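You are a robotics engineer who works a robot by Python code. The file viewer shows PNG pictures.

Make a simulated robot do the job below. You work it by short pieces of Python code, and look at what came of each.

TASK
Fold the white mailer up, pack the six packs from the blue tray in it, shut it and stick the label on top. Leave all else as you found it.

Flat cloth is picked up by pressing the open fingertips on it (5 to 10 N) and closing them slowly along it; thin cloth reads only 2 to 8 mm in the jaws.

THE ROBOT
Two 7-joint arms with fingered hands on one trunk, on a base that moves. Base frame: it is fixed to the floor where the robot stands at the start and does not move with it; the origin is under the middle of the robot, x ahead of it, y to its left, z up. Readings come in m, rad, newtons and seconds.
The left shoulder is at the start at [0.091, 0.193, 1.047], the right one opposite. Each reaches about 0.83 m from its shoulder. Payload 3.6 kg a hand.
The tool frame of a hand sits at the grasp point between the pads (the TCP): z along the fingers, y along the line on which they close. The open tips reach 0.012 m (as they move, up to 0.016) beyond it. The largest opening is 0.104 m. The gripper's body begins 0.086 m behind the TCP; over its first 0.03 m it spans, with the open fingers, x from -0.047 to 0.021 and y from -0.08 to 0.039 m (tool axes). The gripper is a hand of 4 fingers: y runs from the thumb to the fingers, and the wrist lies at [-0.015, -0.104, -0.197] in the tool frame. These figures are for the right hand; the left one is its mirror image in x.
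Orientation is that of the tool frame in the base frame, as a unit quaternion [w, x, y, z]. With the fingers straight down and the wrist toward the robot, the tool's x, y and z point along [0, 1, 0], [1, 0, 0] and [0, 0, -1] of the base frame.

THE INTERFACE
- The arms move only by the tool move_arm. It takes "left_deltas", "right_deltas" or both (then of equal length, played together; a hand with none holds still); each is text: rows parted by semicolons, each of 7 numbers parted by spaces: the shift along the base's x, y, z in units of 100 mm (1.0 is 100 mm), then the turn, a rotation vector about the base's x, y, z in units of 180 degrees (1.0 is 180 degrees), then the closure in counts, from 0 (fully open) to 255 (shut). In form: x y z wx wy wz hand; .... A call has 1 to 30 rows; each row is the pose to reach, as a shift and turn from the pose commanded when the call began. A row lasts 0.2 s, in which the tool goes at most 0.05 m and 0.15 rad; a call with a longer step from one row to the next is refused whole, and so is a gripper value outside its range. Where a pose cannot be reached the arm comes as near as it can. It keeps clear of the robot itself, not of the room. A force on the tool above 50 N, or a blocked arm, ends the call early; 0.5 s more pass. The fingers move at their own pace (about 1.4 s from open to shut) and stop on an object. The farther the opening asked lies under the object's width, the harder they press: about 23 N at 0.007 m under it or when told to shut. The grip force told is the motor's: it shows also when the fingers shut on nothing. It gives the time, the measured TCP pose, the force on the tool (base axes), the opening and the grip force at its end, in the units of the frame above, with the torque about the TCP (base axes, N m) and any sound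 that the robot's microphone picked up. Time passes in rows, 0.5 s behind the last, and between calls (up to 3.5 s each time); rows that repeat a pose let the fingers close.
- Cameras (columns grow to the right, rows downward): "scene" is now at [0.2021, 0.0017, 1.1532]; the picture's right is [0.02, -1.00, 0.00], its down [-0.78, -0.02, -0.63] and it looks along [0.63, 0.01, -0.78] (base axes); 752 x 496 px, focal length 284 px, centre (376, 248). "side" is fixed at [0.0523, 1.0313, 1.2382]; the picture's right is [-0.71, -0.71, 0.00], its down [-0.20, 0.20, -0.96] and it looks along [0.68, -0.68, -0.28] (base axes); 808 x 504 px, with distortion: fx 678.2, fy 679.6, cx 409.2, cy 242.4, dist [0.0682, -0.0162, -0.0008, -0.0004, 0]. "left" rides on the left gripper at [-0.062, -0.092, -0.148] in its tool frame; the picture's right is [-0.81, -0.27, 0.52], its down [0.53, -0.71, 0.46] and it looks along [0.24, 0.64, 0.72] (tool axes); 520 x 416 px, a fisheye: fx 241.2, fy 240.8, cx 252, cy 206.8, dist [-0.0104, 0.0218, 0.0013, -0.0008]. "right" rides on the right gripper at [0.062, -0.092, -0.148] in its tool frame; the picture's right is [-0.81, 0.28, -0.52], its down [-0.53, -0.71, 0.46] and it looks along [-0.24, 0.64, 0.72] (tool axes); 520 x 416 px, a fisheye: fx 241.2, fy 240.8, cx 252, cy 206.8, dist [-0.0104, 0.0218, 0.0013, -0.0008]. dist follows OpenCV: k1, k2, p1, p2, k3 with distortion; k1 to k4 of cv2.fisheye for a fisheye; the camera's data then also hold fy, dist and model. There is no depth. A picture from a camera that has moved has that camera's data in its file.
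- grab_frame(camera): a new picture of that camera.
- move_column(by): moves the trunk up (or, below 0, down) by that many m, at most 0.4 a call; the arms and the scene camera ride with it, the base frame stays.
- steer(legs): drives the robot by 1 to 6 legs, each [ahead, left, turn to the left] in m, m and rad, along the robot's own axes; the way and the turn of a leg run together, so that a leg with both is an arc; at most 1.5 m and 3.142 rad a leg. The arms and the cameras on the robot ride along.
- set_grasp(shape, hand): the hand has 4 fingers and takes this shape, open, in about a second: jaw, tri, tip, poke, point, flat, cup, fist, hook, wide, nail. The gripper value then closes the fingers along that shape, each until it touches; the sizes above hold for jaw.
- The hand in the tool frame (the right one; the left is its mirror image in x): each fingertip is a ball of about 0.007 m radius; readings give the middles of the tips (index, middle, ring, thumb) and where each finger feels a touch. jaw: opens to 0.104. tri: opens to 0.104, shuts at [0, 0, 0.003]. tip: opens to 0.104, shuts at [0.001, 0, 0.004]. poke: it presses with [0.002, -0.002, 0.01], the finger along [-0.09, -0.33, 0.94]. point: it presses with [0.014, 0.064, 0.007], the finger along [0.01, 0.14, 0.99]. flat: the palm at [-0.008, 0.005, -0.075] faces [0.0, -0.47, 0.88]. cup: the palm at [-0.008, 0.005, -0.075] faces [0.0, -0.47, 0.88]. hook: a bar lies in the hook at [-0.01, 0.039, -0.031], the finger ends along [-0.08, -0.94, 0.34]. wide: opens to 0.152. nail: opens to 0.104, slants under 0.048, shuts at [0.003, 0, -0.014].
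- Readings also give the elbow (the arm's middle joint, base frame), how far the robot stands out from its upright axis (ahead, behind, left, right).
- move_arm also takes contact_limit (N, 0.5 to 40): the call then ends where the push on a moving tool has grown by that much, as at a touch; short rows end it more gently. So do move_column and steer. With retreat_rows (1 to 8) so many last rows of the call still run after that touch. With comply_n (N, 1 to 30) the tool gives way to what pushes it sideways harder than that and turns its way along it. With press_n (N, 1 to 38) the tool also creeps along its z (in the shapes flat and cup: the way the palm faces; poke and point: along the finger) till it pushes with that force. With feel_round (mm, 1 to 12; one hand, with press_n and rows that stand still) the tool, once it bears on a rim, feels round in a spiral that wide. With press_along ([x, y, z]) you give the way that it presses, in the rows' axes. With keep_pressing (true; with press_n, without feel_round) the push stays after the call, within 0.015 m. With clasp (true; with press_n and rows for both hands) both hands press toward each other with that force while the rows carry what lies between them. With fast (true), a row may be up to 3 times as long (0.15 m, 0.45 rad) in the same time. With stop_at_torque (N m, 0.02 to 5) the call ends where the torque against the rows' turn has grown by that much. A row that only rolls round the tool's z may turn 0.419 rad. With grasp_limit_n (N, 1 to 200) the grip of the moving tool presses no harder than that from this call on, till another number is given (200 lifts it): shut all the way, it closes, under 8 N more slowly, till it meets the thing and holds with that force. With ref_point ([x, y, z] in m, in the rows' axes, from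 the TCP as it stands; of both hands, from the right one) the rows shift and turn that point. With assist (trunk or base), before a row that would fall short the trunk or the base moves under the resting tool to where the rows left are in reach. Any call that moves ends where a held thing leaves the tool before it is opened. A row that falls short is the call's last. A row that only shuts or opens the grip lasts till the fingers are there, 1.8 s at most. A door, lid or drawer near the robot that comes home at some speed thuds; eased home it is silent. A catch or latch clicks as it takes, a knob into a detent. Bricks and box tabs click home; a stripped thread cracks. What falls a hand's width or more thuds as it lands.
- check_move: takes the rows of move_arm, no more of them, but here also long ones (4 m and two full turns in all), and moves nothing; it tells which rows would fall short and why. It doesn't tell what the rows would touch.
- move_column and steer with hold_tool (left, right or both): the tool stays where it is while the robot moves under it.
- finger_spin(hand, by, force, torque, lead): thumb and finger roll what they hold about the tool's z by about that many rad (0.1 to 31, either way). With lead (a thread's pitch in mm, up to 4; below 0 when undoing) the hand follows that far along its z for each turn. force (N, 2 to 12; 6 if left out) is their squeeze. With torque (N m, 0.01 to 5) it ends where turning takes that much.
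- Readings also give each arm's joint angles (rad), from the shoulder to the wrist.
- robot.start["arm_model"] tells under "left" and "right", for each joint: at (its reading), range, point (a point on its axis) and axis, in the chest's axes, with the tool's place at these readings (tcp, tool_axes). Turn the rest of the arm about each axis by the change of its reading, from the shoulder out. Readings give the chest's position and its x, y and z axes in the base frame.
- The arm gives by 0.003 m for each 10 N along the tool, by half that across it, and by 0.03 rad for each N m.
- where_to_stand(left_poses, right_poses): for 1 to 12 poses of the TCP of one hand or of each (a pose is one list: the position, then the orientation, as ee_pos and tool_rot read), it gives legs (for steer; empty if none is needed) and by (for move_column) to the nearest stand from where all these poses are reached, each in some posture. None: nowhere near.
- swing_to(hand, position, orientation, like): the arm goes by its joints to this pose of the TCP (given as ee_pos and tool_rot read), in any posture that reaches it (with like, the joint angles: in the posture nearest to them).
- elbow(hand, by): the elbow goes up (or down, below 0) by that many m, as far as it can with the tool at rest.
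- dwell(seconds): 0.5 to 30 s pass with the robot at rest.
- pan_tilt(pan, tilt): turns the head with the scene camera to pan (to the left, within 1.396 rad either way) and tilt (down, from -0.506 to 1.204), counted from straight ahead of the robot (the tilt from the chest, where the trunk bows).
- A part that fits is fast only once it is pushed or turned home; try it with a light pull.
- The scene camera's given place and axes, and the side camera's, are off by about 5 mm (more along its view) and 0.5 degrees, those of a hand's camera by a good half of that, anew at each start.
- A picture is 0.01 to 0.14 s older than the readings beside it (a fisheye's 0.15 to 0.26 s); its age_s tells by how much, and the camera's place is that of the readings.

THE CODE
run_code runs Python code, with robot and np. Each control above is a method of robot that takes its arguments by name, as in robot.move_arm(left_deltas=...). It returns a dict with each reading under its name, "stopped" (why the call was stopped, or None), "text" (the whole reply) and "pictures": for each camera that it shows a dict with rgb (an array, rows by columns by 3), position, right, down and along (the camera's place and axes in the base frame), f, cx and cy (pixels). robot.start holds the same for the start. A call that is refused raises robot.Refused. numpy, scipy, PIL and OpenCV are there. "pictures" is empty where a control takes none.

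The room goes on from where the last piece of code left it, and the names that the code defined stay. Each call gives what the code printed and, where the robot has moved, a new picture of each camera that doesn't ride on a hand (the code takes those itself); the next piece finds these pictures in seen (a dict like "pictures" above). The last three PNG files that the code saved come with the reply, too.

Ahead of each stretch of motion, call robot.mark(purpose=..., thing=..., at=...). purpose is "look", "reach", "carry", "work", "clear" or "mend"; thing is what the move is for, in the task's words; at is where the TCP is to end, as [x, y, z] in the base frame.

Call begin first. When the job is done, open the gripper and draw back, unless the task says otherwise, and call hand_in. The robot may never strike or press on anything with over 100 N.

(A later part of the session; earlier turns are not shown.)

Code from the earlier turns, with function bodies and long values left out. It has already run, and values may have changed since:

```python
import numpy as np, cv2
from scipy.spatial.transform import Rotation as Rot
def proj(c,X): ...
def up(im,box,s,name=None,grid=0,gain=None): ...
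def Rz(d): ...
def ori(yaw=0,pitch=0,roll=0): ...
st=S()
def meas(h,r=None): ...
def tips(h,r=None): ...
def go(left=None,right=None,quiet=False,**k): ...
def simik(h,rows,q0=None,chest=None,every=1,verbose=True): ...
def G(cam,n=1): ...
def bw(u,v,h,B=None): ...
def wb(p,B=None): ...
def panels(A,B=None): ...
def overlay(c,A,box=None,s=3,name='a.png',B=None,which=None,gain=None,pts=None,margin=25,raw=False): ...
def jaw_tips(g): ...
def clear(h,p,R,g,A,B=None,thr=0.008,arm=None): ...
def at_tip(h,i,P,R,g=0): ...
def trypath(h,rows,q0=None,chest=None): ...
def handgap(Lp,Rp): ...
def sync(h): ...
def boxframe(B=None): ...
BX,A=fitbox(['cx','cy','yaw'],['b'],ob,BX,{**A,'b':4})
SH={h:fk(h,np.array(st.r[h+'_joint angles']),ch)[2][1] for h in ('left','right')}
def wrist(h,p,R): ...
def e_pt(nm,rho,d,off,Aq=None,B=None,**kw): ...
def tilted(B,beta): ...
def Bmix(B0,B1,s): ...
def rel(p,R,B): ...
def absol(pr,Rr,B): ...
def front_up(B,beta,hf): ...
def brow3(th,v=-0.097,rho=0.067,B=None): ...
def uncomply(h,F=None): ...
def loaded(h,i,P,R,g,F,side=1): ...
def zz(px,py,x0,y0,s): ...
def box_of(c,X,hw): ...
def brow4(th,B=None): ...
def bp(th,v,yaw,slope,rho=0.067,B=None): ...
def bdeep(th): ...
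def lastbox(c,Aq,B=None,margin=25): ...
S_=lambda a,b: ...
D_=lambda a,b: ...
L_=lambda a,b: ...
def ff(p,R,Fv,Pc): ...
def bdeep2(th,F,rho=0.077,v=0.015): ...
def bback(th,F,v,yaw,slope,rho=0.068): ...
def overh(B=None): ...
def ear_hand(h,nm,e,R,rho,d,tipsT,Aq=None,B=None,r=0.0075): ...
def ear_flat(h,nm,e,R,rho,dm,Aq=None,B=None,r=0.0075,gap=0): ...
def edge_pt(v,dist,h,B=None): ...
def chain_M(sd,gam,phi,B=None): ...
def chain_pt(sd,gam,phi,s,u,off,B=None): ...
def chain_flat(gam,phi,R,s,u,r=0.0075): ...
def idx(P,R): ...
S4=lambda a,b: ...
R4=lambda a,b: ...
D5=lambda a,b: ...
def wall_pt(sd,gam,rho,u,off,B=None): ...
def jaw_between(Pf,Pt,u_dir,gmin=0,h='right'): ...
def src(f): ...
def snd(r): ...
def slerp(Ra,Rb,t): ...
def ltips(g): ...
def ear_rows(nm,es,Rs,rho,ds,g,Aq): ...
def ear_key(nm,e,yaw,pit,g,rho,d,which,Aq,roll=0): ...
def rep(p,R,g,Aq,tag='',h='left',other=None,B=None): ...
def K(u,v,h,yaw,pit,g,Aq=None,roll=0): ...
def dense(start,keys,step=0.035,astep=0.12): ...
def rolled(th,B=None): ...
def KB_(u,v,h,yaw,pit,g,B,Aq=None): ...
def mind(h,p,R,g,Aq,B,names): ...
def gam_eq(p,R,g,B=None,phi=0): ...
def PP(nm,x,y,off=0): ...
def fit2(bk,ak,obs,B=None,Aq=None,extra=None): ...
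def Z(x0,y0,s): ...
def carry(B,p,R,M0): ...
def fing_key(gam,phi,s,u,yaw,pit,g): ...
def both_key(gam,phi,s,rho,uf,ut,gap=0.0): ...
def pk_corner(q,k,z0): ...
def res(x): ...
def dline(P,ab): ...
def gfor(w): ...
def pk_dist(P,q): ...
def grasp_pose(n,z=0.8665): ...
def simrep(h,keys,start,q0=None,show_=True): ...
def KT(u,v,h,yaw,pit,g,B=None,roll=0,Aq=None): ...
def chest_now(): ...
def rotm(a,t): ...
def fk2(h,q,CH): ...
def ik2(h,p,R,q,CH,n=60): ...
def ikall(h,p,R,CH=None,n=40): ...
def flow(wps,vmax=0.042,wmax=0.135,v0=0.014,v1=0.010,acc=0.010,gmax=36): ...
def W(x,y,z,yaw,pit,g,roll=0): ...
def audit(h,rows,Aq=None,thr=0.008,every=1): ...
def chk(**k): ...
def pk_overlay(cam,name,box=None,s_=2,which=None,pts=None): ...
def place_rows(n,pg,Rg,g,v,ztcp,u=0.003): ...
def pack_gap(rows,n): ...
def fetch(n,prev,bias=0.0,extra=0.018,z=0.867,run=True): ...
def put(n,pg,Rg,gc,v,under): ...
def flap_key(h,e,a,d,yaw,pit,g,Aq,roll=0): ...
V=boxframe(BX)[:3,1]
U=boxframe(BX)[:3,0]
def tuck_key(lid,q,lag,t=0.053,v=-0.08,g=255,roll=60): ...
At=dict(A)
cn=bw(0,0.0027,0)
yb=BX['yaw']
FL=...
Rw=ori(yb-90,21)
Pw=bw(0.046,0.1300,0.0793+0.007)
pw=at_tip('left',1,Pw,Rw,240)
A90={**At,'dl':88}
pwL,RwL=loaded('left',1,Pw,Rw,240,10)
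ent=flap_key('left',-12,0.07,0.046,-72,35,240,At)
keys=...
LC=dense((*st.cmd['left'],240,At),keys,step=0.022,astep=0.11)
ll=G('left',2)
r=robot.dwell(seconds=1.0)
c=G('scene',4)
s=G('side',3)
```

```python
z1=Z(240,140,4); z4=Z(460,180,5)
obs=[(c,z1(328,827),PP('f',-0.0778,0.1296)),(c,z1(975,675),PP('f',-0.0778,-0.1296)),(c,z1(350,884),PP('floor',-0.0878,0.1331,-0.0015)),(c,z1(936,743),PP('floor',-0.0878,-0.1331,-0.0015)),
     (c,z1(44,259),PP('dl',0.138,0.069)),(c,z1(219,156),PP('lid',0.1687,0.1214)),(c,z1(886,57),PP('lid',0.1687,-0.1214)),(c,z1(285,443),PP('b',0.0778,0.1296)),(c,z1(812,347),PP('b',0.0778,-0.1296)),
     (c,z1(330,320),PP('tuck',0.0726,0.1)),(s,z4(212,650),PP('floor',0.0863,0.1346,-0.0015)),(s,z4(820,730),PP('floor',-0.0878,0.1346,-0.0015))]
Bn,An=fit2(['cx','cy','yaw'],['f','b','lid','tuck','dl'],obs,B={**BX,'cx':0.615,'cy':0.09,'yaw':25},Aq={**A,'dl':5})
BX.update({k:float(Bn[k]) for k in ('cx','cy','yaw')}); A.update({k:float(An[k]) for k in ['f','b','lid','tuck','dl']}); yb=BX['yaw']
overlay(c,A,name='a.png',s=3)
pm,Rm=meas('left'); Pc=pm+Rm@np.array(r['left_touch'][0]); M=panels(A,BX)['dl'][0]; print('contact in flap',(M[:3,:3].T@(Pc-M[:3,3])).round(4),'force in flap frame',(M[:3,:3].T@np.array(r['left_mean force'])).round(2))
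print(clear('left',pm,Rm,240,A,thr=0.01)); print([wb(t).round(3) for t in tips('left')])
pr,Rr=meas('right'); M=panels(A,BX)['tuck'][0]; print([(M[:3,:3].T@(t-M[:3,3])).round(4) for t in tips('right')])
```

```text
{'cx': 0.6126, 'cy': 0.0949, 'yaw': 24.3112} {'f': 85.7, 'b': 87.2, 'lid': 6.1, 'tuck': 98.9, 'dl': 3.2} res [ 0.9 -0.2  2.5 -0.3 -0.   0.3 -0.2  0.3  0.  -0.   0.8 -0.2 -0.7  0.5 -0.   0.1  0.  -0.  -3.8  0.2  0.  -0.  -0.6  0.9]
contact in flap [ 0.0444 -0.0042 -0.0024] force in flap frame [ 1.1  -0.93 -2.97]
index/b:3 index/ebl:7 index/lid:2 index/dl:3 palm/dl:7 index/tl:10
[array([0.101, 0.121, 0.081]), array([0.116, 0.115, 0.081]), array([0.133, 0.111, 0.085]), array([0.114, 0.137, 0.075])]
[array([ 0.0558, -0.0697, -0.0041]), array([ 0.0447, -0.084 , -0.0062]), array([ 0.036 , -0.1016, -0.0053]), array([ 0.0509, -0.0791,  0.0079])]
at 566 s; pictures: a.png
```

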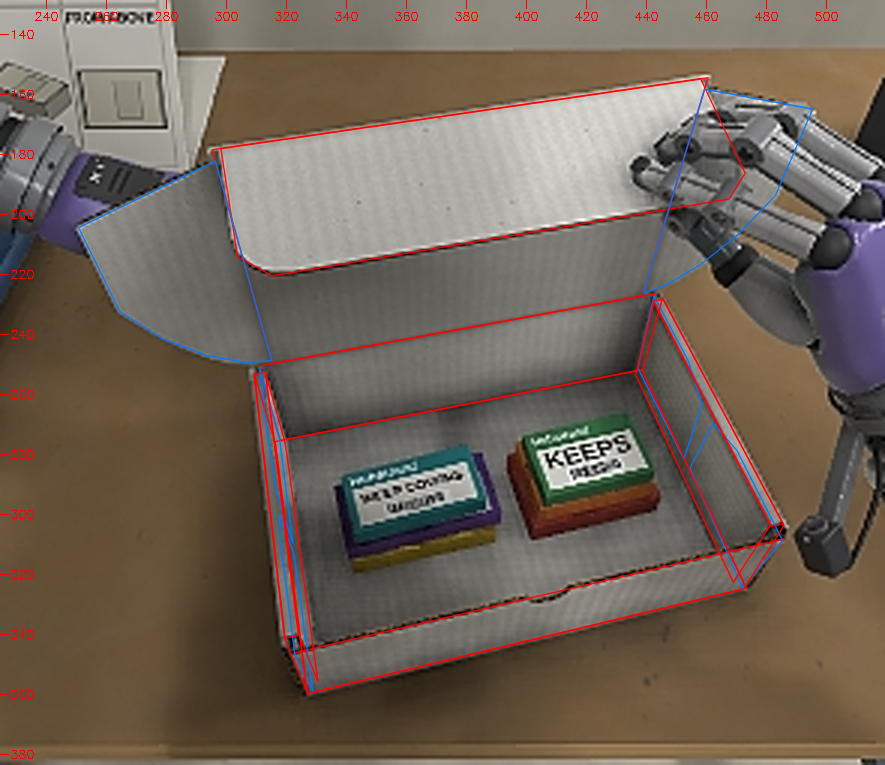

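```python
def fpinch(h,e,lead,Aq,B,a=0.10,d=0.04,rho=55,g=255):
    nm='dl' if h=='left' else 'dr'; sy=1 if h=='left' else -1; Aq={**Aq,nm:e}
    M=panels(Aq,B)[nm][0]; P=(M@[a,sy*d,0,1])[:3]
    M2=panels({**Aq,nm:e+lead},B)[nm][0]; ax,out,n=M2[:3,0],M2[:3,1]*sy,M2[:3,2]
    z=-(np.cos(np.radians(rho))*ax+np.sin(np.radians(rho))*out); y=-n; R=np.stack([np.cross(y,z),y,z],1)
    return P-z*0.0035,R,g,Aq
U=boxframe(BX)[:3,0]; V=boxframe(BX)[:3,1]
A0={**A,'dl':2}
pp,Rp,_,_=fpinch('left',2,0,A0,BX); print(wb(pp).round(3),Rp.round(2),np.linalg.det(Rp))
pl,Rl=st.cmd['left']
pre=pp-Rp[:,2]*0.06
LP=flow([(pl,Rl,240),(pl+U*0.008+V*0.035+[0,0,0.02],Rl,230),(bw(0.112,0.215,0.15),slerp(Rl,Rp,0.35),190),(bw(0.10,0.232,0.195),slerp(Rl,Rp,0.75),140),(pre,Rp,130)],v1=0.008)
for i,k in enumerate(LP): rep(*k,A0,tag=str(i))
LP2=[(pp-Rp[:,2]*x,Rp,g) for x,g in [(0.042,135),(0.024,145),(0.01,165),(0,190)]]
for i,k in enumerate(LP2): rep(*k,A0,tag='in%d'%i)
# carry the mailer back about the right pinch while twisting
PR=meas('right')[0]
def turned(B,deg):
    c_=PR+Rz(deg)@(np.array([B['cx'],B['cy'],PR[2]])-PR); return {**B,'cx':c_[0],'cy':c_[1],'yaw':B['yaw']+deg}
LT=[]
for e,lead,dy in [(2,3,-2),(5,7,-5),(10,10,-8),(17,11,-11),(25,11,-13.5),(34,9,-15),(43,7,-15.5),(52,4,-15.5)]:
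    B=turned(BX,dy); k=fpinch('left',e,lead,A0,B); LT.append((*k,B)); print(e,np.round(k[0],3),' '.join(w for w in clear('left',*k,B,thr=0.015).split() if '/dl' not in w),handgap(k[:3],(*meas('right'),255))[0],round(np.linalg.norm(wrist('left',k[0],k[1])-SH['left']),3))
print(LT[-1][4]); print(len(LP)); chk(left=LP+LP2+[k[:3] for k in LT])
```

```text
[0.083 0.164 0.179] [[-0.21  0.89  0.39]
 [ 0.53  0.44 -0.72]
 [-0.82  0.06 -0.57]] 1.0
0 [0.115 0.146 0.089] 236 |  |  reach 0.5
1 [0.119 0.168 0.103] 229 |  |  reach 0.5
2 [0.119 0.186 0.118] 218 |  |  reach 0.49
3 [0.118 0.196 0.127] 211 |  |  reach 0.49
4 [0.116 0.203 0.134] 205 |  |  reach 0.48
5 [0.114 0.209 0.141] 199 |  |  reach 0.47
6 [0.113 0.214 0.148] 192 |  |  reach 0.46
7 [0.11  0.218 0.156] 184 |  |  reach 0.45
8 [0.109 0.222 0.165] 174 |  |  reach 0.43
9 [0.107 0.225 0.173] 164 |  |  reach 0.42
10 [0.105 0.228 0.18 ] 155 |  |  reach 0.4
11 [0.103 0.23  0.187] 147 |  |  reach 0.39
12 [0.1   0.232 0.194] 141 |  |  reach 0.37
13 [0.097 0.231 0.2  ] 137 |  |  reach 0.35
14 [0.092 0.227 0.205] 133 |  |  reach 0.33
15 [0.085 0.22  0.21 ] 131 |  |  reach 0.3
16 [0.079 0.213 0.214] 130 |  |  reach 0.28
in0 [0.08  0.199 0.203] 135 |  |  reach 0.28
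in1 [0.081 0.184 0.193] 145 |  |  reach 0.28
in2 [0.082 0.172 0.185] 165 |  |  reach 0.28
in3 [0.083 0.164 0.179] 190 |  |  reach 0.28
2 [0.629 0.28  1.031]  0.231 0.289
5 [0.639 0.281 1.031]  0.231 0.287
10 [0.649 0.281 1.031]  0.229 0.282
17 [0.657 0.279 1.031]  0.226 0.278
25 [0.663 0.276 1.03 ]  0.223 0.272
34 [0.664 0.272 1.03 ]  0.219 0.265
43 [0.661 0.267 1.03 ]  0.213 0.258
52 [0.658 0.262 1.03 ]  0.199 0.255
{'cx': np.float64(0.6307587877870265), 'cy': np.float64(0.10794427922028148), 'yaw': 8.811174751493112, 'z': 0.852}
17
CHECK: left hand would fall short: row 27, 28, 29 (row 27: joint 2, 5 at its end (1 is at the shoulder); short by 0.006 m and 0.105 rad; another posture of the arm reaches the last pose; with assist the robot looks for a place from which the rows are in reach)
at 566 s; pictures: scene, side
```

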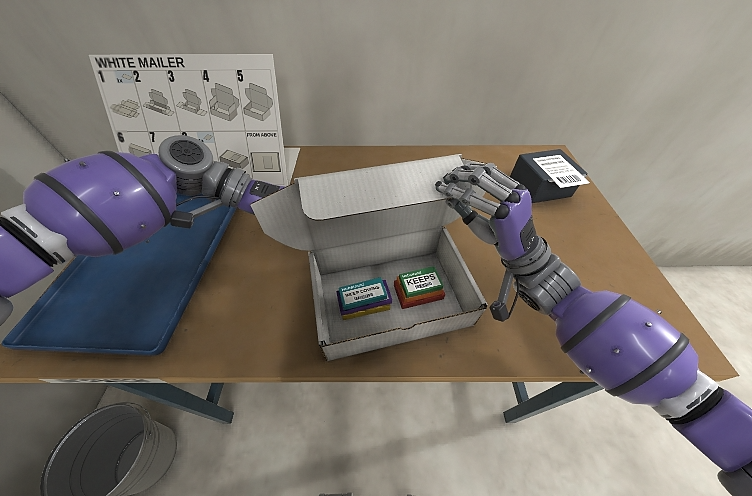

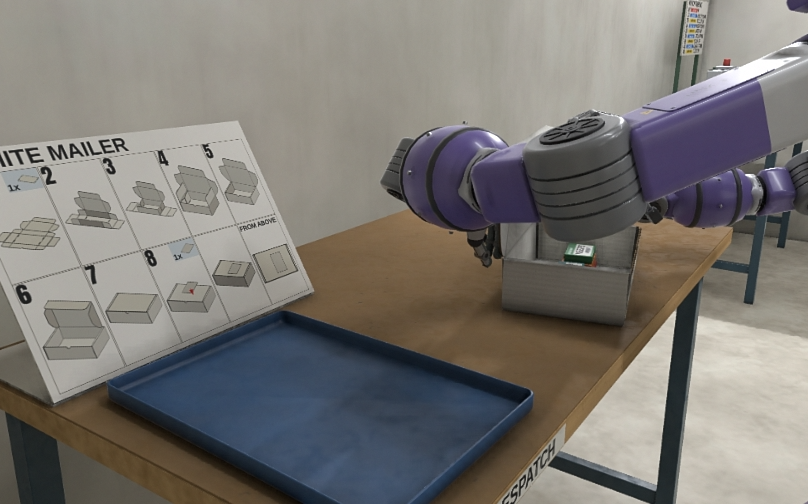

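```python
import inspect
print(BX,A)
cs=G('scene','s.png') if False else None
```

```text
{'cx': 0.6126208297191184, 'cy': 0.09493091629555976, 'yaw': 24.311174751493112, 'z': 0.852} {'f': 85.6953858297022, 'b': 87.23026761237654, 'efl': 90, 'efr': 90, 'ebl': 90, 'ebr': 90, 'sl': 90, 'sr': 90, 'tl': 180, 'tr': 180, 'lid': 6.080973757175517, 'dl': 3.2185435226857946, 'dr': 0, 'tuck': 98.8511366550963}
at 566 s; pictures: none, as the robot has not moved
```

```python
from PIL import Image
cs=G('scene',3); cd=G('side',3); cl=G('left',2); cr=G('right',2)
overlay(cs,A,name='a.png',raw=True); overlay(cd,A,name='b.png',raw=True)
Image.fromarray(np.hstack([cl['rgb'],cr['rgb']]).astype(np.uint8)).resize((1560,624)).save('c.png')
print(st.r['text'])
print(robot.start['arm_model']['left'])
```

```text
time: 566.4
left_ee_pos: [0.6598, 0.2573, 0.9331]
left_tool_rot: [0.179, 0.982, 0.057, 0.009]
left_contact_force: [3.4, 1.7, 0.2]
left_mean force: [3.0, 0.52, 1.27]
left_wrist_torque: [-0.05, 0.11, 0.04]
left_width: 0.0068
left_gripper_force: 0.0
left_shape: jaw
left_fingertips: [[-0.0059, 0.009, 0.0034], [0.0106, 0.0104, 0.0045], [0.0279, 0.0105, -0.0002], [0.001, -0.0111, 0.0027]]
left_touch: [[-0.0155, 0.0301, -0.0325], -, -, -]
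left_joint angles: [1.422, 0.88, -1.19, 1.414, 2.243, -1.148, -1.417]
left_elbow: [0.3774, 0.4901, 1.1203]
right_ee_pos: [0.6695, 0.0348, 1.0881]
right_tool_rot: [0.261, 0.079, 0.647, 0.713]
right_contact_force: [-0.9, -1.9, 4.9]
right_mean force: [-0.75, -1.67, 4.43]
right_wrist_torque: [-0.03, -0.15, 0.03]
right_width: 0.0
right_gripper_force: 20.3
right_shape: jaw
right_fingertips: [[0.0074, 0.0035, 0.0039], [-0.0108, 0.0038, 0.0038], [-0.0299, 0.001, -0.0002], [-0.0018, -0.0095, 0.0022]]
right_touch: [[0.0077, 0.0002, 0.0041], [-0.0097, -0.0017, 0.0031], [-0.0301, -0.0044, 0.0005], [-0.0001, -0.0038, 0.0033]]
right_joint angles: [0.651, 0.744, -0.634, 1.759, -2.864, -0.955, -2.78]
right_elbow: [0.4007, -0.3224, 0.9983]
trunk travel left (down, up): [-0.453, 0.083]
robot x, y, heading: [0.2, 0.0392, 0.166]
stands out: [0.558, 0.26, 0.487, 0.47]
chest position: [0.2356, 0.0454, 1.2318]
chest axes: [[0.91, 0.1501, -0.3866], [-0.1628, 0.9867, 0.0001], [0.3814, 0.0628, 0.9223]]
head pan, tilt: [0.023, 0.888]
{'at': [2.05827, 0.99501, -0.58346, 2.09422, 1.3528, -2.0101, 0.84875], 'range': [[-1.15192, 2.96706], [-0.40143, 2.56563], [-2.56563, 2.56563], [0.03491, 2.51327], [-2.86234, 2.86234], [-2.00713, 2.00713], [-3.00197, 3.00197]], 'point': [[0.02, 0.1246, 0.0], [0.02, 0.1926, 0.0], [0.065, 0.2711, 0.0239], [0.1706, 0.4455, 0.1074], [0.1623, 0.3998, 0.1921], [0.1181, 0.2668, 0.3289], [0.1706, 0.2668, 0.3124]], 'axis': [[0.0, -1.0, 0.0], [-0.4683, 0.0, 0.8836], [-0.4811, -0.8387, -0.255], [0.8765, -0.4544, -0.159], [0.2254, 0.6791, -0.6985], [-0.2257, -0.6611, -0.7156], [-0.9536, -0.0001, 0.301]], 'slides': [False, False, False, False, False, False, False], 'tcp': [0.3177, 0.2518, 0.2289], 'tool_axes': [[-0.0002, 1.0, -0.0002], [0.8143, 0.0002, 0.5805], [0.5805, 0.0, -0.8143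]]}
at 566 s; pictures: a.png, b.png, c.png
```

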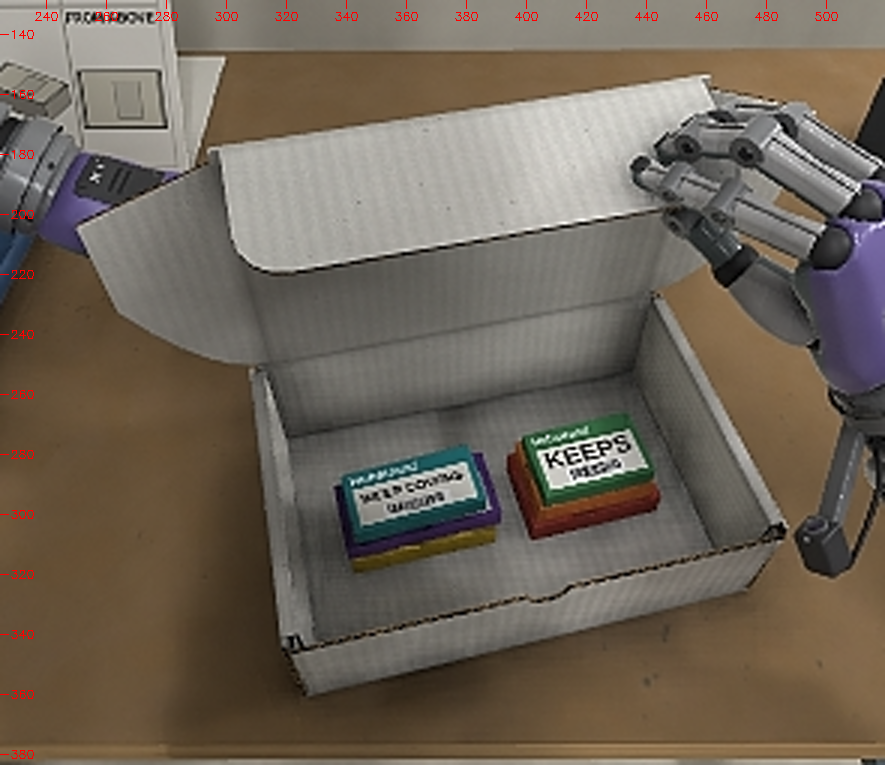

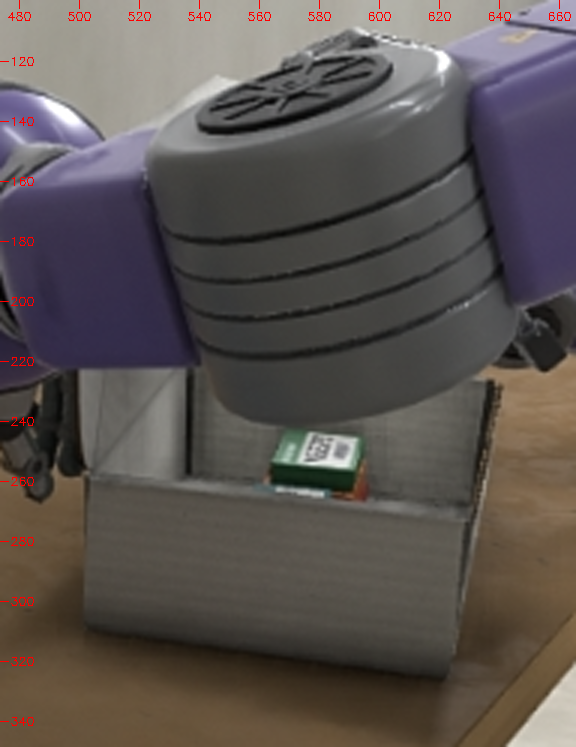

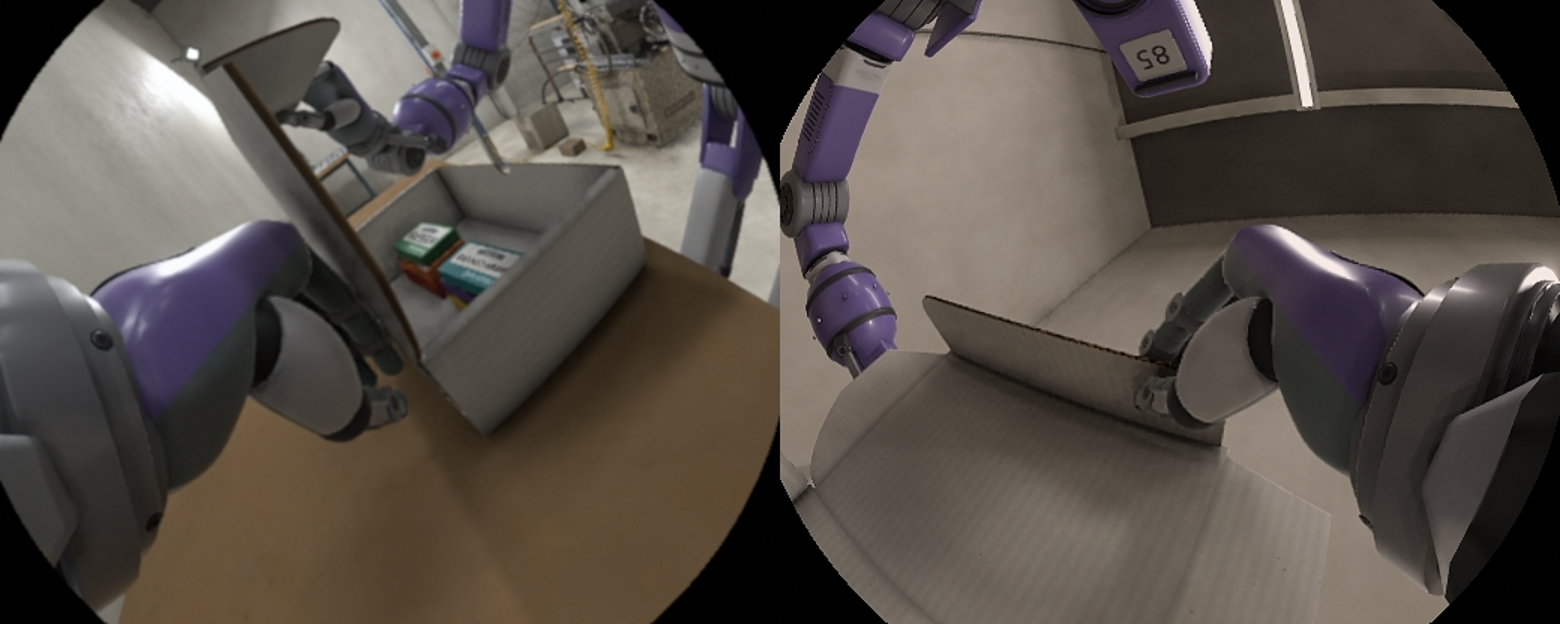

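```python
PN=panels(A,BX); print(PN.keys()); print(np.round(PN['dl'][1],4)); print(np.round(PN['tuck'][1],4)); print(np.round(PN['lid'][1],4))
print(wb(PN['lid'][0][:3,3]),wb(PN['dl'][0][:3,3]),wb(PN['tuck'][0][:3,3]))
print([ (np.round(k[0],3),round(k[2])) for k in LP])
print(st.cmd, st.g)
```

```text
dict_keys(['floor', 'f', 'efl', 'efr', 'b', 'ebl', 'ebr', 'lid', 'tuck', 'dl', 'dr', 'sl', 'tl', 'il', 'sr', 'tr', 'ir'])
[[0.003 0.   ]
 [0.007 0.015]
 [0.022 0.035]
 [0.045 0.054]
 [0.075 0.069]
 [0.138 0.069]
 [0.162 0.   ]]
[[ 0.     -0.1175]
 [ 0.06   -0.117 ]
 [ 0.0726 -0.104 ]
 [ 0.0726  0.104 ]
 [ 0.06    0.117 ]
 [ 0.      0.1175]]
[[ 0.     -0.1214]
 [ 0.1687 -0.1214]
 [ 0.1687  0.1214]
 [ 0.      0.1214]]
[0.0901 0.     0.0777] [0.0901 0.1214 0.0777] [0.0803 0.     0.2461]
[(array([0.657, 0.275, 0.941]), 236), (array([0.652, 0.297, 0.955]), 229), (array([0.644, 0.314, 0.97 ]), 218), (array([0.639, 0.322, 0.979]), 211), (array([0.635, 0.328, 0.986]), 205), (array([0.631, 0.332, 0.993]), 199), (array([0.627, 0.336, 1.   ]), 192), (array([0.623, 0.339, 1.008]), 184), (array([0.62 , 0.342, 1.017]), 174), (array([0.617, 0.344, 1.025]), 164), (array([0.614, 0.346, 1.032]), 155), (array([0.612, 0.347, 1.039]), 147), (array([0.609, 0.348, 1.046]), 141), (array([0.606, 0.346, 1.052]), 137), (array([0.603, 0.34 , 1.057]), 133), (array([0.599, 0.331, 1.062]), 131), (array([0.597, 0.322, 1.066]), 130)]
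{'left': (array([0.6598, 0.2592, 0.9333]), array([[ 0.9934,  0.1089,  0.0366],
       [ 0.1148, -0.9288, -0.3525],
       [-0.0044,  0.3543, -0.9351]])), 'right': (array([0.6704, 0.036 , 1.0868]), array([[-0.8532, -0.2673,  0.4478],
       [ 0.4726, -0.033 ,  0.8807],
       [-0.2207,  0.963 ,  0.1545]]))} {'left': 240.0, 'right': 255.0}
at 566 s; pictures: none, as the robot has not moved
```

```python
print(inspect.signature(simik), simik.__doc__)
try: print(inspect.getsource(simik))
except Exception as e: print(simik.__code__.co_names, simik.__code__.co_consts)
CH=chest_now()
SH={h:fk2(h,st.r[h+'_joint angles'],CH)[2][1] for h in('left','right')}; print(SH)
def BD(D,yaw=9.5,lat=0): return {**BX,'cx':0.2+D*np.cos(0.166)-lat*np.sin(0.166),'cy':0.0392+D*np.sin(0.166)+lat*np.cos(0.166),'yaw':yaw}
A0={**A,'tuck':58,'lid':5,'dl':0,'dr':0}
def best(h,p,R,CH=CH):
    o=ikall(h,p,R,CH,16)
    if not o: return 'none'
    o=sorted(o,key=lambda a:-a[2]); return '%s m%.2f'%(np.round(o[0][0],2),o[0][2])
for h in('left','right'):
    p,R,g,Aq=fpinch(h,0,0,A0,BX); print(h,'start',best(h,p,R),round(np.linalg.norm(wrist(h,p,R)-SH[h]),2))
for D in(0.45,0.48,0.51):
  for e,lead in((30,0),(50,0),(96,-35)):
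    p,R,g,Aq=fpinch('left',e,lead,A0,BD(D)); print(D,e,best('left',p,R),round(np.linalg.norm(wrist('left',p,R)-SH['left']),2),clear('left',p,R,g,Aq,BD(D),thr=0.006))
```

```text
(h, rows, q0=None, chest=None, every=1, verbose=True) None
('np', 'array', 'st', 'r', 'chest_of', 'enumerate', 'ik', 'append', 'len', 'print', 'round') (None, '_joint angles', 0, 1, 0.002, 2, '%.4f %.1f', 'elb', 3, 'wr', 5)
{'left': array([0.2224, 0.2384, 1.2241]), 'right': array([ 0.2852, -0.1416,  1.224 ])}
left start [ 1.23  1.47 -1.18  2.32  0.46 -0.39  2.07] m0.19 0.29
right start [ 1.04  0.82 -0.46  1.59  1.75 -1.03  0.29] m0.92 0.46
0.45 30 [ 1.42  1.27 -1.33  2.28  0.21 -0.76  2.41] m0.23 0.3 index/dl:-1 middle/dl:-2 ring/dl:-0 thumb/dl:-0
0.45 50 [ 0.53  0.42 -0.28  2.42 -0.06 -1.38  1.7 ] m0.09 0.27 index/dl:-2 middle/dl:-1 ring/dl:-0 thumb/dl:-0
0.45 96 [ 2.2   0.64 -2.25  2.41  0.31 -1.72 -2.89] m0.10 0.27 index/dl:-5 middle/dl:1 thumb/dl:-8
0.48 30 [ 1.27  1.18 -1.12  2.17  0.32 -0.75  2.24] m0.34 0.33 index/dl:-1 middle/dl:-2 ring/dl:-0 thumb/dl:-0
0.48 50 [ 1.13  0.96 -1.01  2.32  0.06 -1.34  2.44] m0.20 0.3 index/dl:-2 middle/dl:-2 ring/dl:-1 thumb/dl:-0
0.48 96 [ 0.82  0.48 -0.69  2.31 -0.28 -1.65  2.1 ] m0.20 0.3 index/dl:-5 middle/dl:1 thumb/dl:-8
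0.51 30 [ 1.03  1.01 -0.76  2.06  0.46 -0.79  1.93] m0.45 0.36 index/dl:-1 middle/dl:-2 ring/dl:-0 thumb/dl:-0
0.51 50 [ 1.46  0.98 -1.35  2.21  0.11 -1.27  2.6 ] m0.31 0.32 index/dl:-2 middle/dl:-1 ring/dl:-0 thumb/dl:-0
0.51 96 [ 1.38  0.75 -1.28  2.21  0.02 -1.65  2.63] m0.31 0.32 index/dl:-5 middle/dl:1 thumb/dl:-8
at 566 s; pictures: none, as the robot has not moved
```

```python
def TT(h,g): return ltips(g) if h=='left' else np.array(jaw_tips(g))
def fori(h,eh,lh,rho,B):
    "hand orientation as for a pinch on a flap at fold eh with the lid at lh"
    return fpinch(h,eh,0,{**A,'lid':lh},B,rho=rho)[1]
def fpush(h,e,lam,eh,lh,rho,B,a,d,g,q=58):
    nm='dl' if h=='left' else 'dr'; sy=1 if h=='left' else -1; Aq={**A,'lid':lam,'dl':e,'dr':e,'tuck':q}
    M=panels(Aq,B)[nm][0]; R=fori(h,eh,lh,rho,B); P=(M@[a,sy*d,-0.0085,1])[:3]
    return P-R@TT(h,g)[0],R,g,Aq
BT=BD(0.52)
for rho in(35,45,55):
  for a,d in((0.115,0.04),):
    print('--- rho',rho,a,d)
    for e in(0,25,50):
        p,R,g,Aq=fpinch('left',e,0,{**A0,'lid':13},BT,a,d,rho); pr,Rr,_,_=fpinch('right',e,0,{**A0,'lid':13},BT,a,d,rho)
        print(e,clear('left',p,R,g,Aq,BT,thr=0.010),'| gap',handgap((p,R,g),(pr,Rr,g))[0],best('left',p,R))
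    for e,lam,eh,lh in((75,13,45,13),(96,13,40,13),(96,35,35,20),(96,56,30,25)):
        p,R,g,Aq=fpush('left',e,lam,eh,lh,rho,BT,a+0.005,d-0.008,150); pr,Rr,_,_=fpush('right',e,lam,eh,lh,rho,BT,a+0.005,d-0.008,150)
        print(e,lam,clear('left',p,R,g,Aq,BT,thr=0.010),'| gap',handgap((p,R,g),(pr,Rr,g))[0],best('left',p,R),round(np.linalg.norm(wrist('left',p,R)-SH['left']),2))
```

```text
--- rho 35 0.115 0.04
0 index/dl:-2 middle/dl:-2 ring/dl:-1 thumb/dl:-0 | gap 0.298 [ 1.58  1.07 -1.22  1.8  -1.93  0.63 -2.19] m0.71
25 index/dl:-2 middle/dl:-2 ring/dl:-1 thumb/dl:-0 | gap 0.262 [ 1.87  1.09 -1.65  2.1   0.48 -0.88  2.07] m0.42
50 index/dl:-2 middle/dl:-1 ring/dl:-0 thumb/dl:-1 | gap 0.147 [ 0.75  0.05 -0.18  2.2  -0.24 -1.56  1.19] m0.31
75 13 index/dl:-0 middle/dl:7 | gap 0.113 [ 1.59  0.88 -1.39  2.27  0.29 -1.53  2.36] m0.24 0.31
96 13 index/dl:-0 | gap 0.113 [ 0.7   0.07 -0.22  2.29 -0.14 -1.56  1.11] m0.22 0.3
96 35 index/dl:0 thumb/dl:9 | gap 0.136 [ 0.7   0.72 -0.65  2.4  -0.1  -1.33  1.78] m0.11 0.27
96 56 index/dl:0 thumb/dl:8 | gap 0.16 [ 0.31  0.56 -0.41  2.38 -0.23 -0.98  1.53] m0.13 0.28
--- rho 45 0.115 0.04
0 index/dl:-1 middle/dl:-2 ring/dl:-1 thumb/dl:-0 | gap 0.3 [ 1.55  1.1  -1.25  1.74  1.52 -0.45  0.74] m0.77
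25 index/dl:-2 middle/dl:-2 ring/dl:-1 thumb/dl:-0 | gap 0.295 [ 0.88  0.86 -0.48  2.09  0.52 -0.93  1.52] m0.43
50 index/dl:-2 middle/dl:-2 ring/dl:-1 thumb/dl:-1 | gap 0.185 [ 1.62  0.97 -1.51  2.24  0.13 -1.38  2.59] m0.27
75 13 index/dl:-0 middle/dl:6 | gap 0.154 [ 1.7   0.95 -1.62  2.3   0.11 -1.37  2.62] m0.21 0.3
96 13 index/dl:-0 middle/dl:10 | gap 0.157 [ 1.17  0.9  -1.02  2.31  0.08 -1.32  2.22] m0.20 0.3
96 35 index/dl:0 thumb/dl:9 | gap 0.182 [ 1.37  1.06 -1.53  2.38 -0.27 -1.2   2.57] m0.14 0.28
96 56 index/dl:0 thumb/dl:8 | gap 0.191 [ 1.47  1.08 -1.88  2.32 -0.61 -1.17  2.79] m0.20 0.29
--- rho 55 0.115 0.04
0 index/dl:-2 middle/dl:-2 ring/dl:-0 thumb/dl:-0 | gap 0.301 [ 0.9   0.33  0.14  1.66  1.13 -1.29  0.32] m0.72
25 index/dl:-2 middle/dl:-2 ring/dl:-1 thumb/dl:-0 | gap 0.295 [ 1.52  1.18 -1.42  2.05  0.07 -0.52  2.45] m0.46
50 index/dl:-1 middle/dl:-1 ring/dl:-0 thumb/dl:-1 | gap 0.22 [ 1.35  0.99 -1.31  2.24 -0.11 -1.26  2.66] m0.27
75 13 index/dl:-0 middle/dl:5 | gap 0.187 [ 1.4   0.99 -1.41  2.29 -0.14 -1.25  2.67] m0.22 0.3
96 13 index/dl:-0 middle/dl:8 | gap 0.172 [ 1.19  0.98 -1.16  2.3  -0.12 -1.14  2.5 ] m0.22 0.3
96 35 index/dl:0 middle/dl:9 thumb/dl:10 | gap 0.181 [ 1.15  1.09 -1.39  2.32 -0.52 -1.04  2.74] m0.20 0.29
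96 56 index/dl:0 middle/dl:9 thumb/dl:8 | gap 0.189 [ 0.11  0.42 -0.18  2.22  0.01 -0.39  1.39] m0.29 0.32
at 566 s; pictures: none, as the robot has not moved
```

```python
Bb=boxframe(BX)[:3,:3]
def lerpB(B0,B1,t): return {k:B0[k]+(B1[k]-B0[k])*t for k in B0}
def seq(rho,BT,eh=45,a=0.115,d=0.04,B0=None):
    B0=B0 or BX; out={}
    for h in('left','right'):
        L=[]; pp,Rp,_,_=fpinch(h,0,0,A0,B0,a,d,rho)
        p0,R0=st.cmd[h]
        if h=='right':
            L+=[(p0+[0,0,0.012],R0,130),(bw(0.005,-0.15,0.255),slerp(R0,Rp,0.2),130),(bw(0.035,-0.205,0.25),slerp(R0,Rp,0.65),130)]
        else:
            Rm=ori(BX['yaw']-50,0,-15)
            L+=[(bw(0.125,0.19,0.11),slerp(R0,Rm,0.3),230),(bw(0.125,0.235,0.165),Rm,200),(bw(0.10,0.235,0.225),slerp(Rm,Rp,0.7),150)]
        L+=[(pp-Rp[:,2]*0.06,Rp,130),(pp,Rp,130)]
        for t in(0.2,0.4,0.6,0.8,1):
            L.append(fpinch(h,50*t,(eh-50)*t,{**A0,'lid':5+8*min(1,2*t)},lerpB(B0,BT,min(1,t*1.15)),a,d,rho)[:3])
        for e,lam,e2,lh in((75,13,eh-5,13),(96,13,eh-10,13),(96,25,eh-14,13),(96,40,eh-18,13),(96,56,eh-22,13)):
            L.append(fpush(h,e,lam,e2,lh,rho,BT,a+0.005,d-0.008,150)[:3])
        out[h]=L
    return out
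for rho,D,lat,eh in((35,0.52,0,45),(45,0.52,0,45),(25,0.52,0,45),(35,0.55,0,45)):
    S_=seq(rho,BD(D,lat=lat),eh); print(rho,D,lat,eh); chk(left=S_['left'],right=S_['right'])
```

```text
35 0.52 0 45
CHECK: right hand would fall short: row 4, 5, 6, 14, 15 (row 4: joint 3, 5 at its end (1 is at the shoulder); short by 0.038 m and 0.506 rad; another posture of the arm reaches the last pose; with assist the robot looks for a place from which the rows are in reach)
45 0.52 0 45
CHECK: right hand would fall short: row 4, 5, 6, 10, 11, 12, 13, 14 (row 4: joint 3, 5 at its end (1 is at the shoulder); short by 0.027 m and 0.349 rad; another posture of the arm reaches the last pose; with assist the robot looks for a place from which the rows are in reach)
25 0.52 0 45
CHECK: right hand would fall short: row 3, 4, 5, 6, 15 (row 3: joint 5 at its end (1 is at the shoulder); short by 0.009 m and 0.105 rad; another posture of the arm reaches the last pose; with assist the robot looks for a place from which the rows are in reach)
35 0.55 0 45
CHECK: right hand would fall short: row 4, 5, 6, 14, 15 (row 4: joint 3, 5 at its end (1 is at the shoulder); short by 0.038 m and 0.506 rad; another posture of the arm reaches the last pose; with assist the robot looks for a place from which the rows are in reach)
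at 566 s; pictures: scene, side
```

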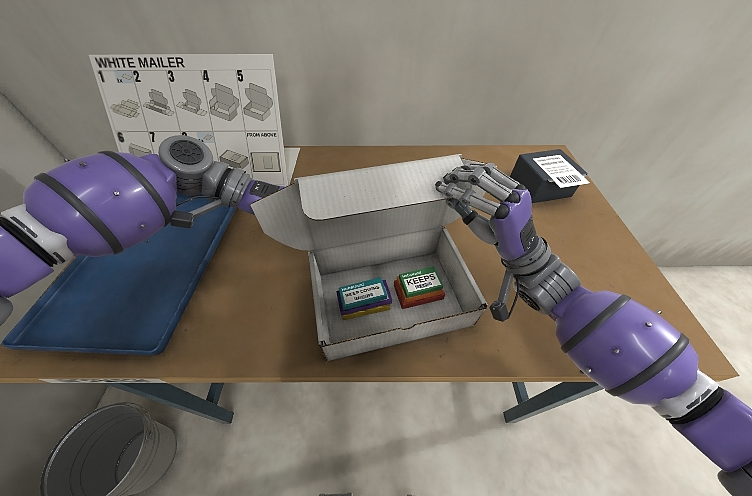

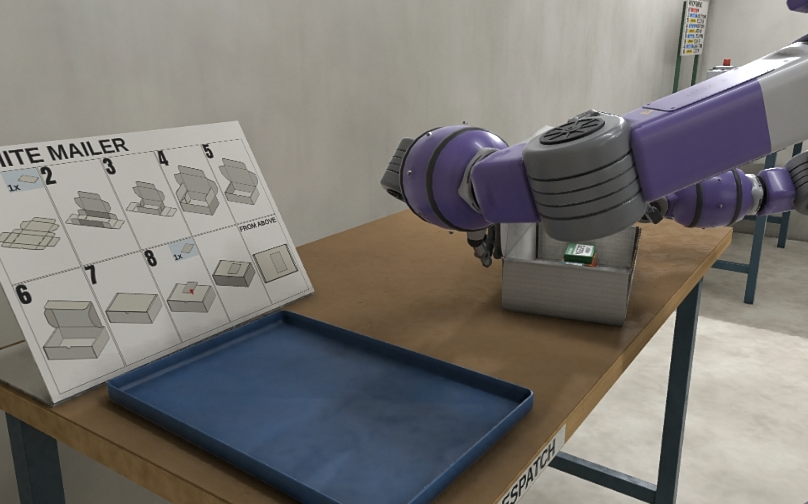

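```python
def ikpos(h,p,qw,q,CH,n=40):
    q=np.array(q,float); q[4:]=qw
    for _ in range(n):
        p_,R_,P_,Ax=fk2(h,q,CH); e=p-p_
        if np.linalg.norm(e)<1e-5: break
        J=np.cross(Ax,p_-P_).T[:,:4]; q[:4]+=J.T@np.linalg.solve(J@J.T+1e-6*np.eye(3),e)
    return q,R_,P_
qr=np.array(st.r['right_joint angles']); CH=chest_now()
pf,Rf,_,_=fk2('right',qr,CH); print('fk err',pf-meas('right')[0],np.degrees(Rot.from_matrix(Rf@meas('right')[1].T).magnitude()))
for rho in(35,):
    pp,Rp,_,_=fpinch('right',0,0,A0,BX,0.115,0.04,rho)
    o=ikall('right',pp-Rp[:,2]*0.06,Rp,CH,60)
    for q,e,m in o[::3]: print(np.round(q,2),np.round(e,2),round(m,2))
```

```text
fk err [ 0.0005  0.0007 -0.0004] 0.14796524080324902
[ 1.18  0.24  0.22  1.69  0.89 -1.92  0.2 ] [ 0.53 -0.18  1.03] 0.09
[ 1.16  0.46  0.01  1.69  1.12 -1.72  0.33] [ 0.52 -0.24  1.04] 0.29
[ 1.19  0.69 -0.23  1.69  1.33 -1.48  0.42] [ 0.51 -0.3   1.07] 0.53
[ 1.24  0.82 -0.4   1.69 -1.7   1.33 -2.7 ] [ 0.5  -0.33  1.1 ] 0.3
[ 1.28  0.87 -0.48  1.69  1.49 -1.28  0.45] [ 0.5  -0.34  1.11] 0.73
[ 1.33  0.93 -0.59  1.69 -1.59  1.21 -2.69] [ 0.5  -0.35  1.13] 0.31
[ 1.62  1.07 -1.03  1.69  1.75 -0.98  0.43] [ 0.49 -0.37  1.18] 0.82
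[ 1.74  1.1  -1.2   1.69  1.81 -0.91  0.42] [ 0.49 -0.38  1.2 ] 0.82
[ 1.91  1.12 -1.43  1.69 -1.24  0.83 -2.76] [ 0.49 -0.38  1.22] 0.25
[ 2.69  0.94 -2.54  1.69  2.71 -0.47 -0.13] [ 0.49 -0.35  1.34] 0.03
at 566 s; pictures: none, as the robot has not moved
```

```python
RHO,PA,PD=35,0.115,0.04
A0={**A,'tuck':58,'lid':5,'dl':1,'dr':0}
ppR,RpR,_,_=fpinch('right',0,0,A0,BX,PA,PD,RHO); ppL,RpL,_,_=fpinch('left',0,0,A0,BX,PA,PD,RHO)
preR=ppR-RpR[:,2]*0.055; preL=ppL-RpL[:,2]*0.055
qt,_=ik2('right',preR,RpR,[1.3,0.9,-0.55,1.69,-1.6,1.22,-2.69],CH); print(np.round(qt,2),wb(preR),wb(ppR))
p0,R0=st.cmd['right']
pts=[p0+[0,0,0.012],bw(0.0,-0.135,0.258),bw(0.012,-0.185,0.27),bw(0.05,-0.205,0.268),preR]; fr=[0,0.12,0.38,0.7,1]
wp=[]
for P,f in zip(pts,fr):
    q,R_,P_=ikpos('right',P,qr[4:]+(qt[4:]-qr[4:])*f,qr+(qt-qr)*f,CH)
    if f==0: R_=R0
    if f==1: R_=RpR
    wp.append((P,R_,130)); print(np.round(q,2),'z',(Bb.T@R_[:,2]).round(2),'y',(Bb.T@R_[:,1]).round(2))
RR=flow(wp+[(ppR,RpR,130)]); print(len(RR))
for i,(p,R,g) in enumerate(RR): print(i,wb(p).round(3),clear('right',p,R,g,A0,thr=0.012),'|',clear('right',p,R,g,{**A0,'tuck':75},thr=0.012))
print(trypath('right',RR)[0])
```

```text
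[ 1.31  0.91 -0.55  1.7  -1.62  1.22 -2.68] [ 0.0837 -0.195   0.2405] [ 0.0855 -0.1634  0.1955]
[ 0.66  0.74 -0.63  1.77 -2.86 -0.96 -2.78] z [0.77 0.62 0.15] y [-0.26  0.08  0.96]
[ 0.49  1.13 -0.45  2.03 -2.71 -0.69 -2.77] z [ 0.83  0.54 -0.14] y [-0.04  0.31  0.95]
[ 0.57  1.55 -0.37  2.25 -2.39 -0.13 -2.74] z [ 0.76  0.24 -0.61] y [0.44 0.5  0.75]
[ 0.99  1.29 -0.48  2.18 -1.99  0.57 -2.71] z [ 0.53  0.25 -0.81] y [0.81 0.15 0.57]
[ 1.31  0.91 -0.55  1.7  -1.62  1.22 -2.68] z [ 0.03  0.57 -0.82] y [ 1.   -0.    0.04]
20
0 [ 0.02  -0.094  0.25 ] index/tuck:0 middle/tuck:-6 ring/tuck:1 | index/tuck:8 middle/tuck:11
1 [ 0.008 -0.117  0.254] index/tuck:9 middle/tuck:7 | 
2 [-0.    -0.136  0.258]  | 
3 [-0.003 -0.149  0.262]  | 
4 [-0.002 -0.16   0.265]  | 
5 [ 0.002 -0.172  0.268]  | 
6 [ 0.009 -0.182  0.27 ]  | 
7 [ 0.019 -0.189  0.27 ]  | 
8 [ 0.029 -0.195  0.27 ]  | 
9 [ 0.038 -0.199  0.269]  | 
10 [ 0.047 -0.203  0.268]  | 
11 [ 0.053 -0.206  0.267]  | 
12 [ 0.059 -0.207  0.265]  | 
13 [ 0.065 -0.207  0.263]  | 
14 [ 0.07  -0.206  0.259]  | 
15 [ 0.076 -0.203  0.254]  | 
16 [ 0.084 -0.195  0.241]  | 
17 [ 0.086 -0.181  0.221]  | 
18 [ 0.086 -0.171  0.206]  | 
19 [ 0.085 -0.163  0.195]  | 
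err 0.000 0.1 margin [1.41 1.03 1.57 0.26 0.09 1.   0.15] elb [ 0.49 -0.37  1.15]
at 566 s; pictures: none, as the robot has not moved
```

```python
def later(h,rho,BT,eh,push,a=PA,d=PD,B0=None):
    B0=B0 or BX; L=[]
    for t in(0.25,0.5,0.75,1):
        L.append(fpinch(h,50*t,(eh-50)*t,{**A0,'lid':5+8*min(1,2*t)},lerpB(B0,BT,min(1,t*1.15)),a,d,rho)[:3])
    for e,lam,e2,lh,r2 in push: L.append(fpush(h,e,lam,e2,lh,r2,BT,a+0.005,d-0.008,150)[:3])
    return L
p0,R0=st.cmd['left']; Rm=ori(BX['yaw']-50,0,-10)
wl=[(bw(0.125,0.19,0.11),slerp(R0,Rm,0.3),230),(bw(0.125,0.23,0.165),Rm,200),(bw(0.105,0.225,0.225),slerp(Rm,RpL,0.7),150),(preL,RpL,130),(ppL,RpL,130)]
RL=flow([(p0,R0,240)]+wl); print(len(RL))
for i,(p,R,g) in enumerate(RL): print(i,wb(p).round(3),round(g),clear('left',p,R,g,A0,thr=0.012))
subR=[RR[i] for i in(1,3,5,7,9,11,13,16,19)]; subL=[RL[i] for i in np.linspace(1,len(RL)-1,9).round().astype(int)]
for D,lat,eh,push in((0.52,0,45,((75,13,35,13,35),(96,13,25,13,35),(96,25,18,10,35),(96,40,12,7,35),(96,56,5,5,35))),
                     (0.52,0.03,45,((75,13,35,13,35),(96,13,25,13,35),(96,25,18,10,35),(96,40,12,7,35),(96,56,5,5,35))),
                     (0.50,0,42,((75,13,30,10,35),(96,13,15,5,35),(96,25,10,5,35),(96,40,5,5,35),(96,56,0,5,35)))):
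    BT=BD(D,lat=lat); print(D,lat,eh)
    chk(left=subL+later('left',RHO,BT,eh,push),right=subR+later('right',RHO,BT,eh,push))
```

```text
19
0 [0.115 0.147 0.088] 238 index/dl:9 palm/dl:11
1 [0.121 0.172 0.099] 234 
2 [0.125 0.19  0.11 ] 230 
3 [0.126 0.202 0.121] 225 
4 [0.127 0.211 0.13 ] 221 
5 [0.128 0.219 0.139] 216 
6 [0.128 0.225 0.149] 210 
7 [0.126 0.229 0.159] 204 
8 [0.123 0.231 0.171] 196 
9 [0.12  0.231 0.185] 186 
10 [0.116 0.23  0.197] 176 
11 [0.112 0.229 0.209] 166 
12 [0.108 0.227 0.219] 156 
13 [0.103 0.223 0.228] 147 
14 [0.095 0.213 0.235] 138 
15 [0.083 0.193 0.24 ] 130 
16 [0.082 0.177 0.223] 130 
17 [0.084 0.169 0.207] 130 
18 [0.085 0.163 0.195] 130 
0.52 0 45
CHECK: every row is in reach
0.52 0.03 45
CHECK: every row is in reach
0.5 0 42
CHECK: every row is in reach
at 566 s; pictures: scene, side
```

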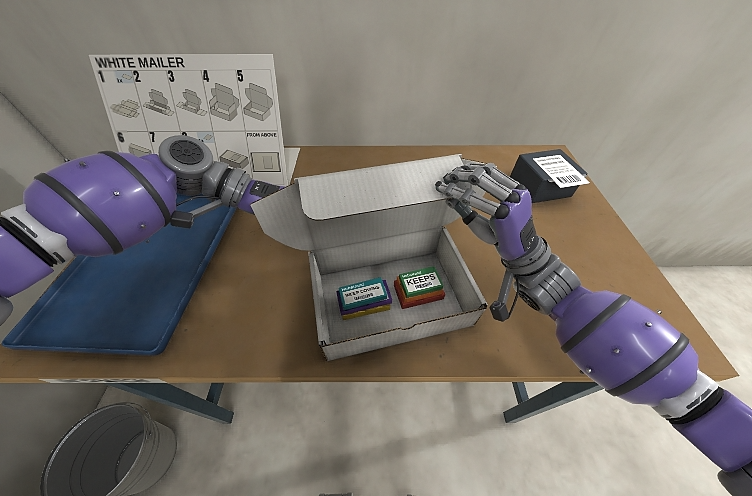

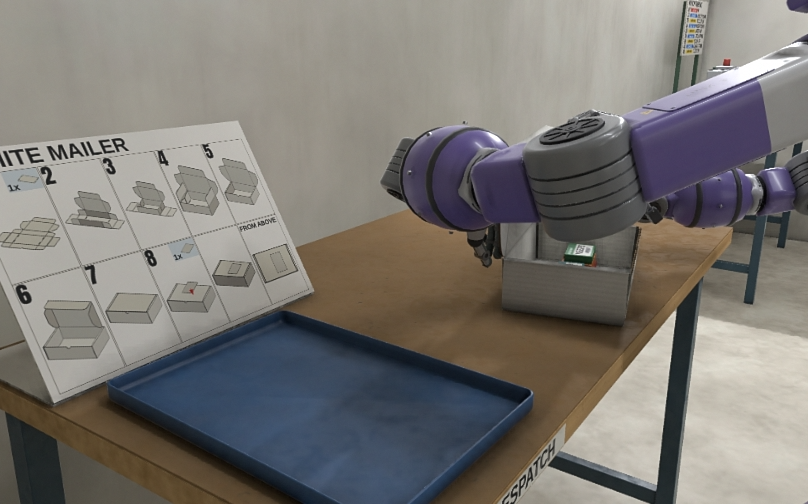

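```python
p0,R0=st.cmd['right']
robot.mark(purpose='clear',thing='tuck of the mailer lid',at=list(map(float,p0+[0,0,0.015])))
r=go(right=[(p0+[0,0,0.005],R0,215),(p0+[0,0,0.010],R0,170),(p0+[0,0,0.015],R0,125)],grasp_limit_n=200)
cs=G('scene',3); cd=G('side',3); cl=G('left',2)
overlay(cs,A0,name='a.png'); overlay(cd,A0,name='b.png'); overlay(cl,A0,name='c.png',s=2)
print(st.r['right_width'],st.r.get('right_touch'),st.r.get('left_touch'))
```

```text
t 567.5 stopped: None
  right p [0.6709 0.0363 1.1022] F [0.7, 0.4, 0.5] T [-0.01, 0.03, 0.01] w 0.025 gf 0.0 q [0.654, 0.757, -0.618, 1.803, -2.847, -0.908, -2.775]
  extra {'right_touch': [[0.0102, 0.0165, 0.0015], None, None, None], "right joints allow a turn about the tool's z of": [1.396, -0.349]}
0.025 [[0.0102, 0.0165, 0.0015], None, None, None] None
at 568 s; pictures: scene, side, a.png, b.png, c.png
```

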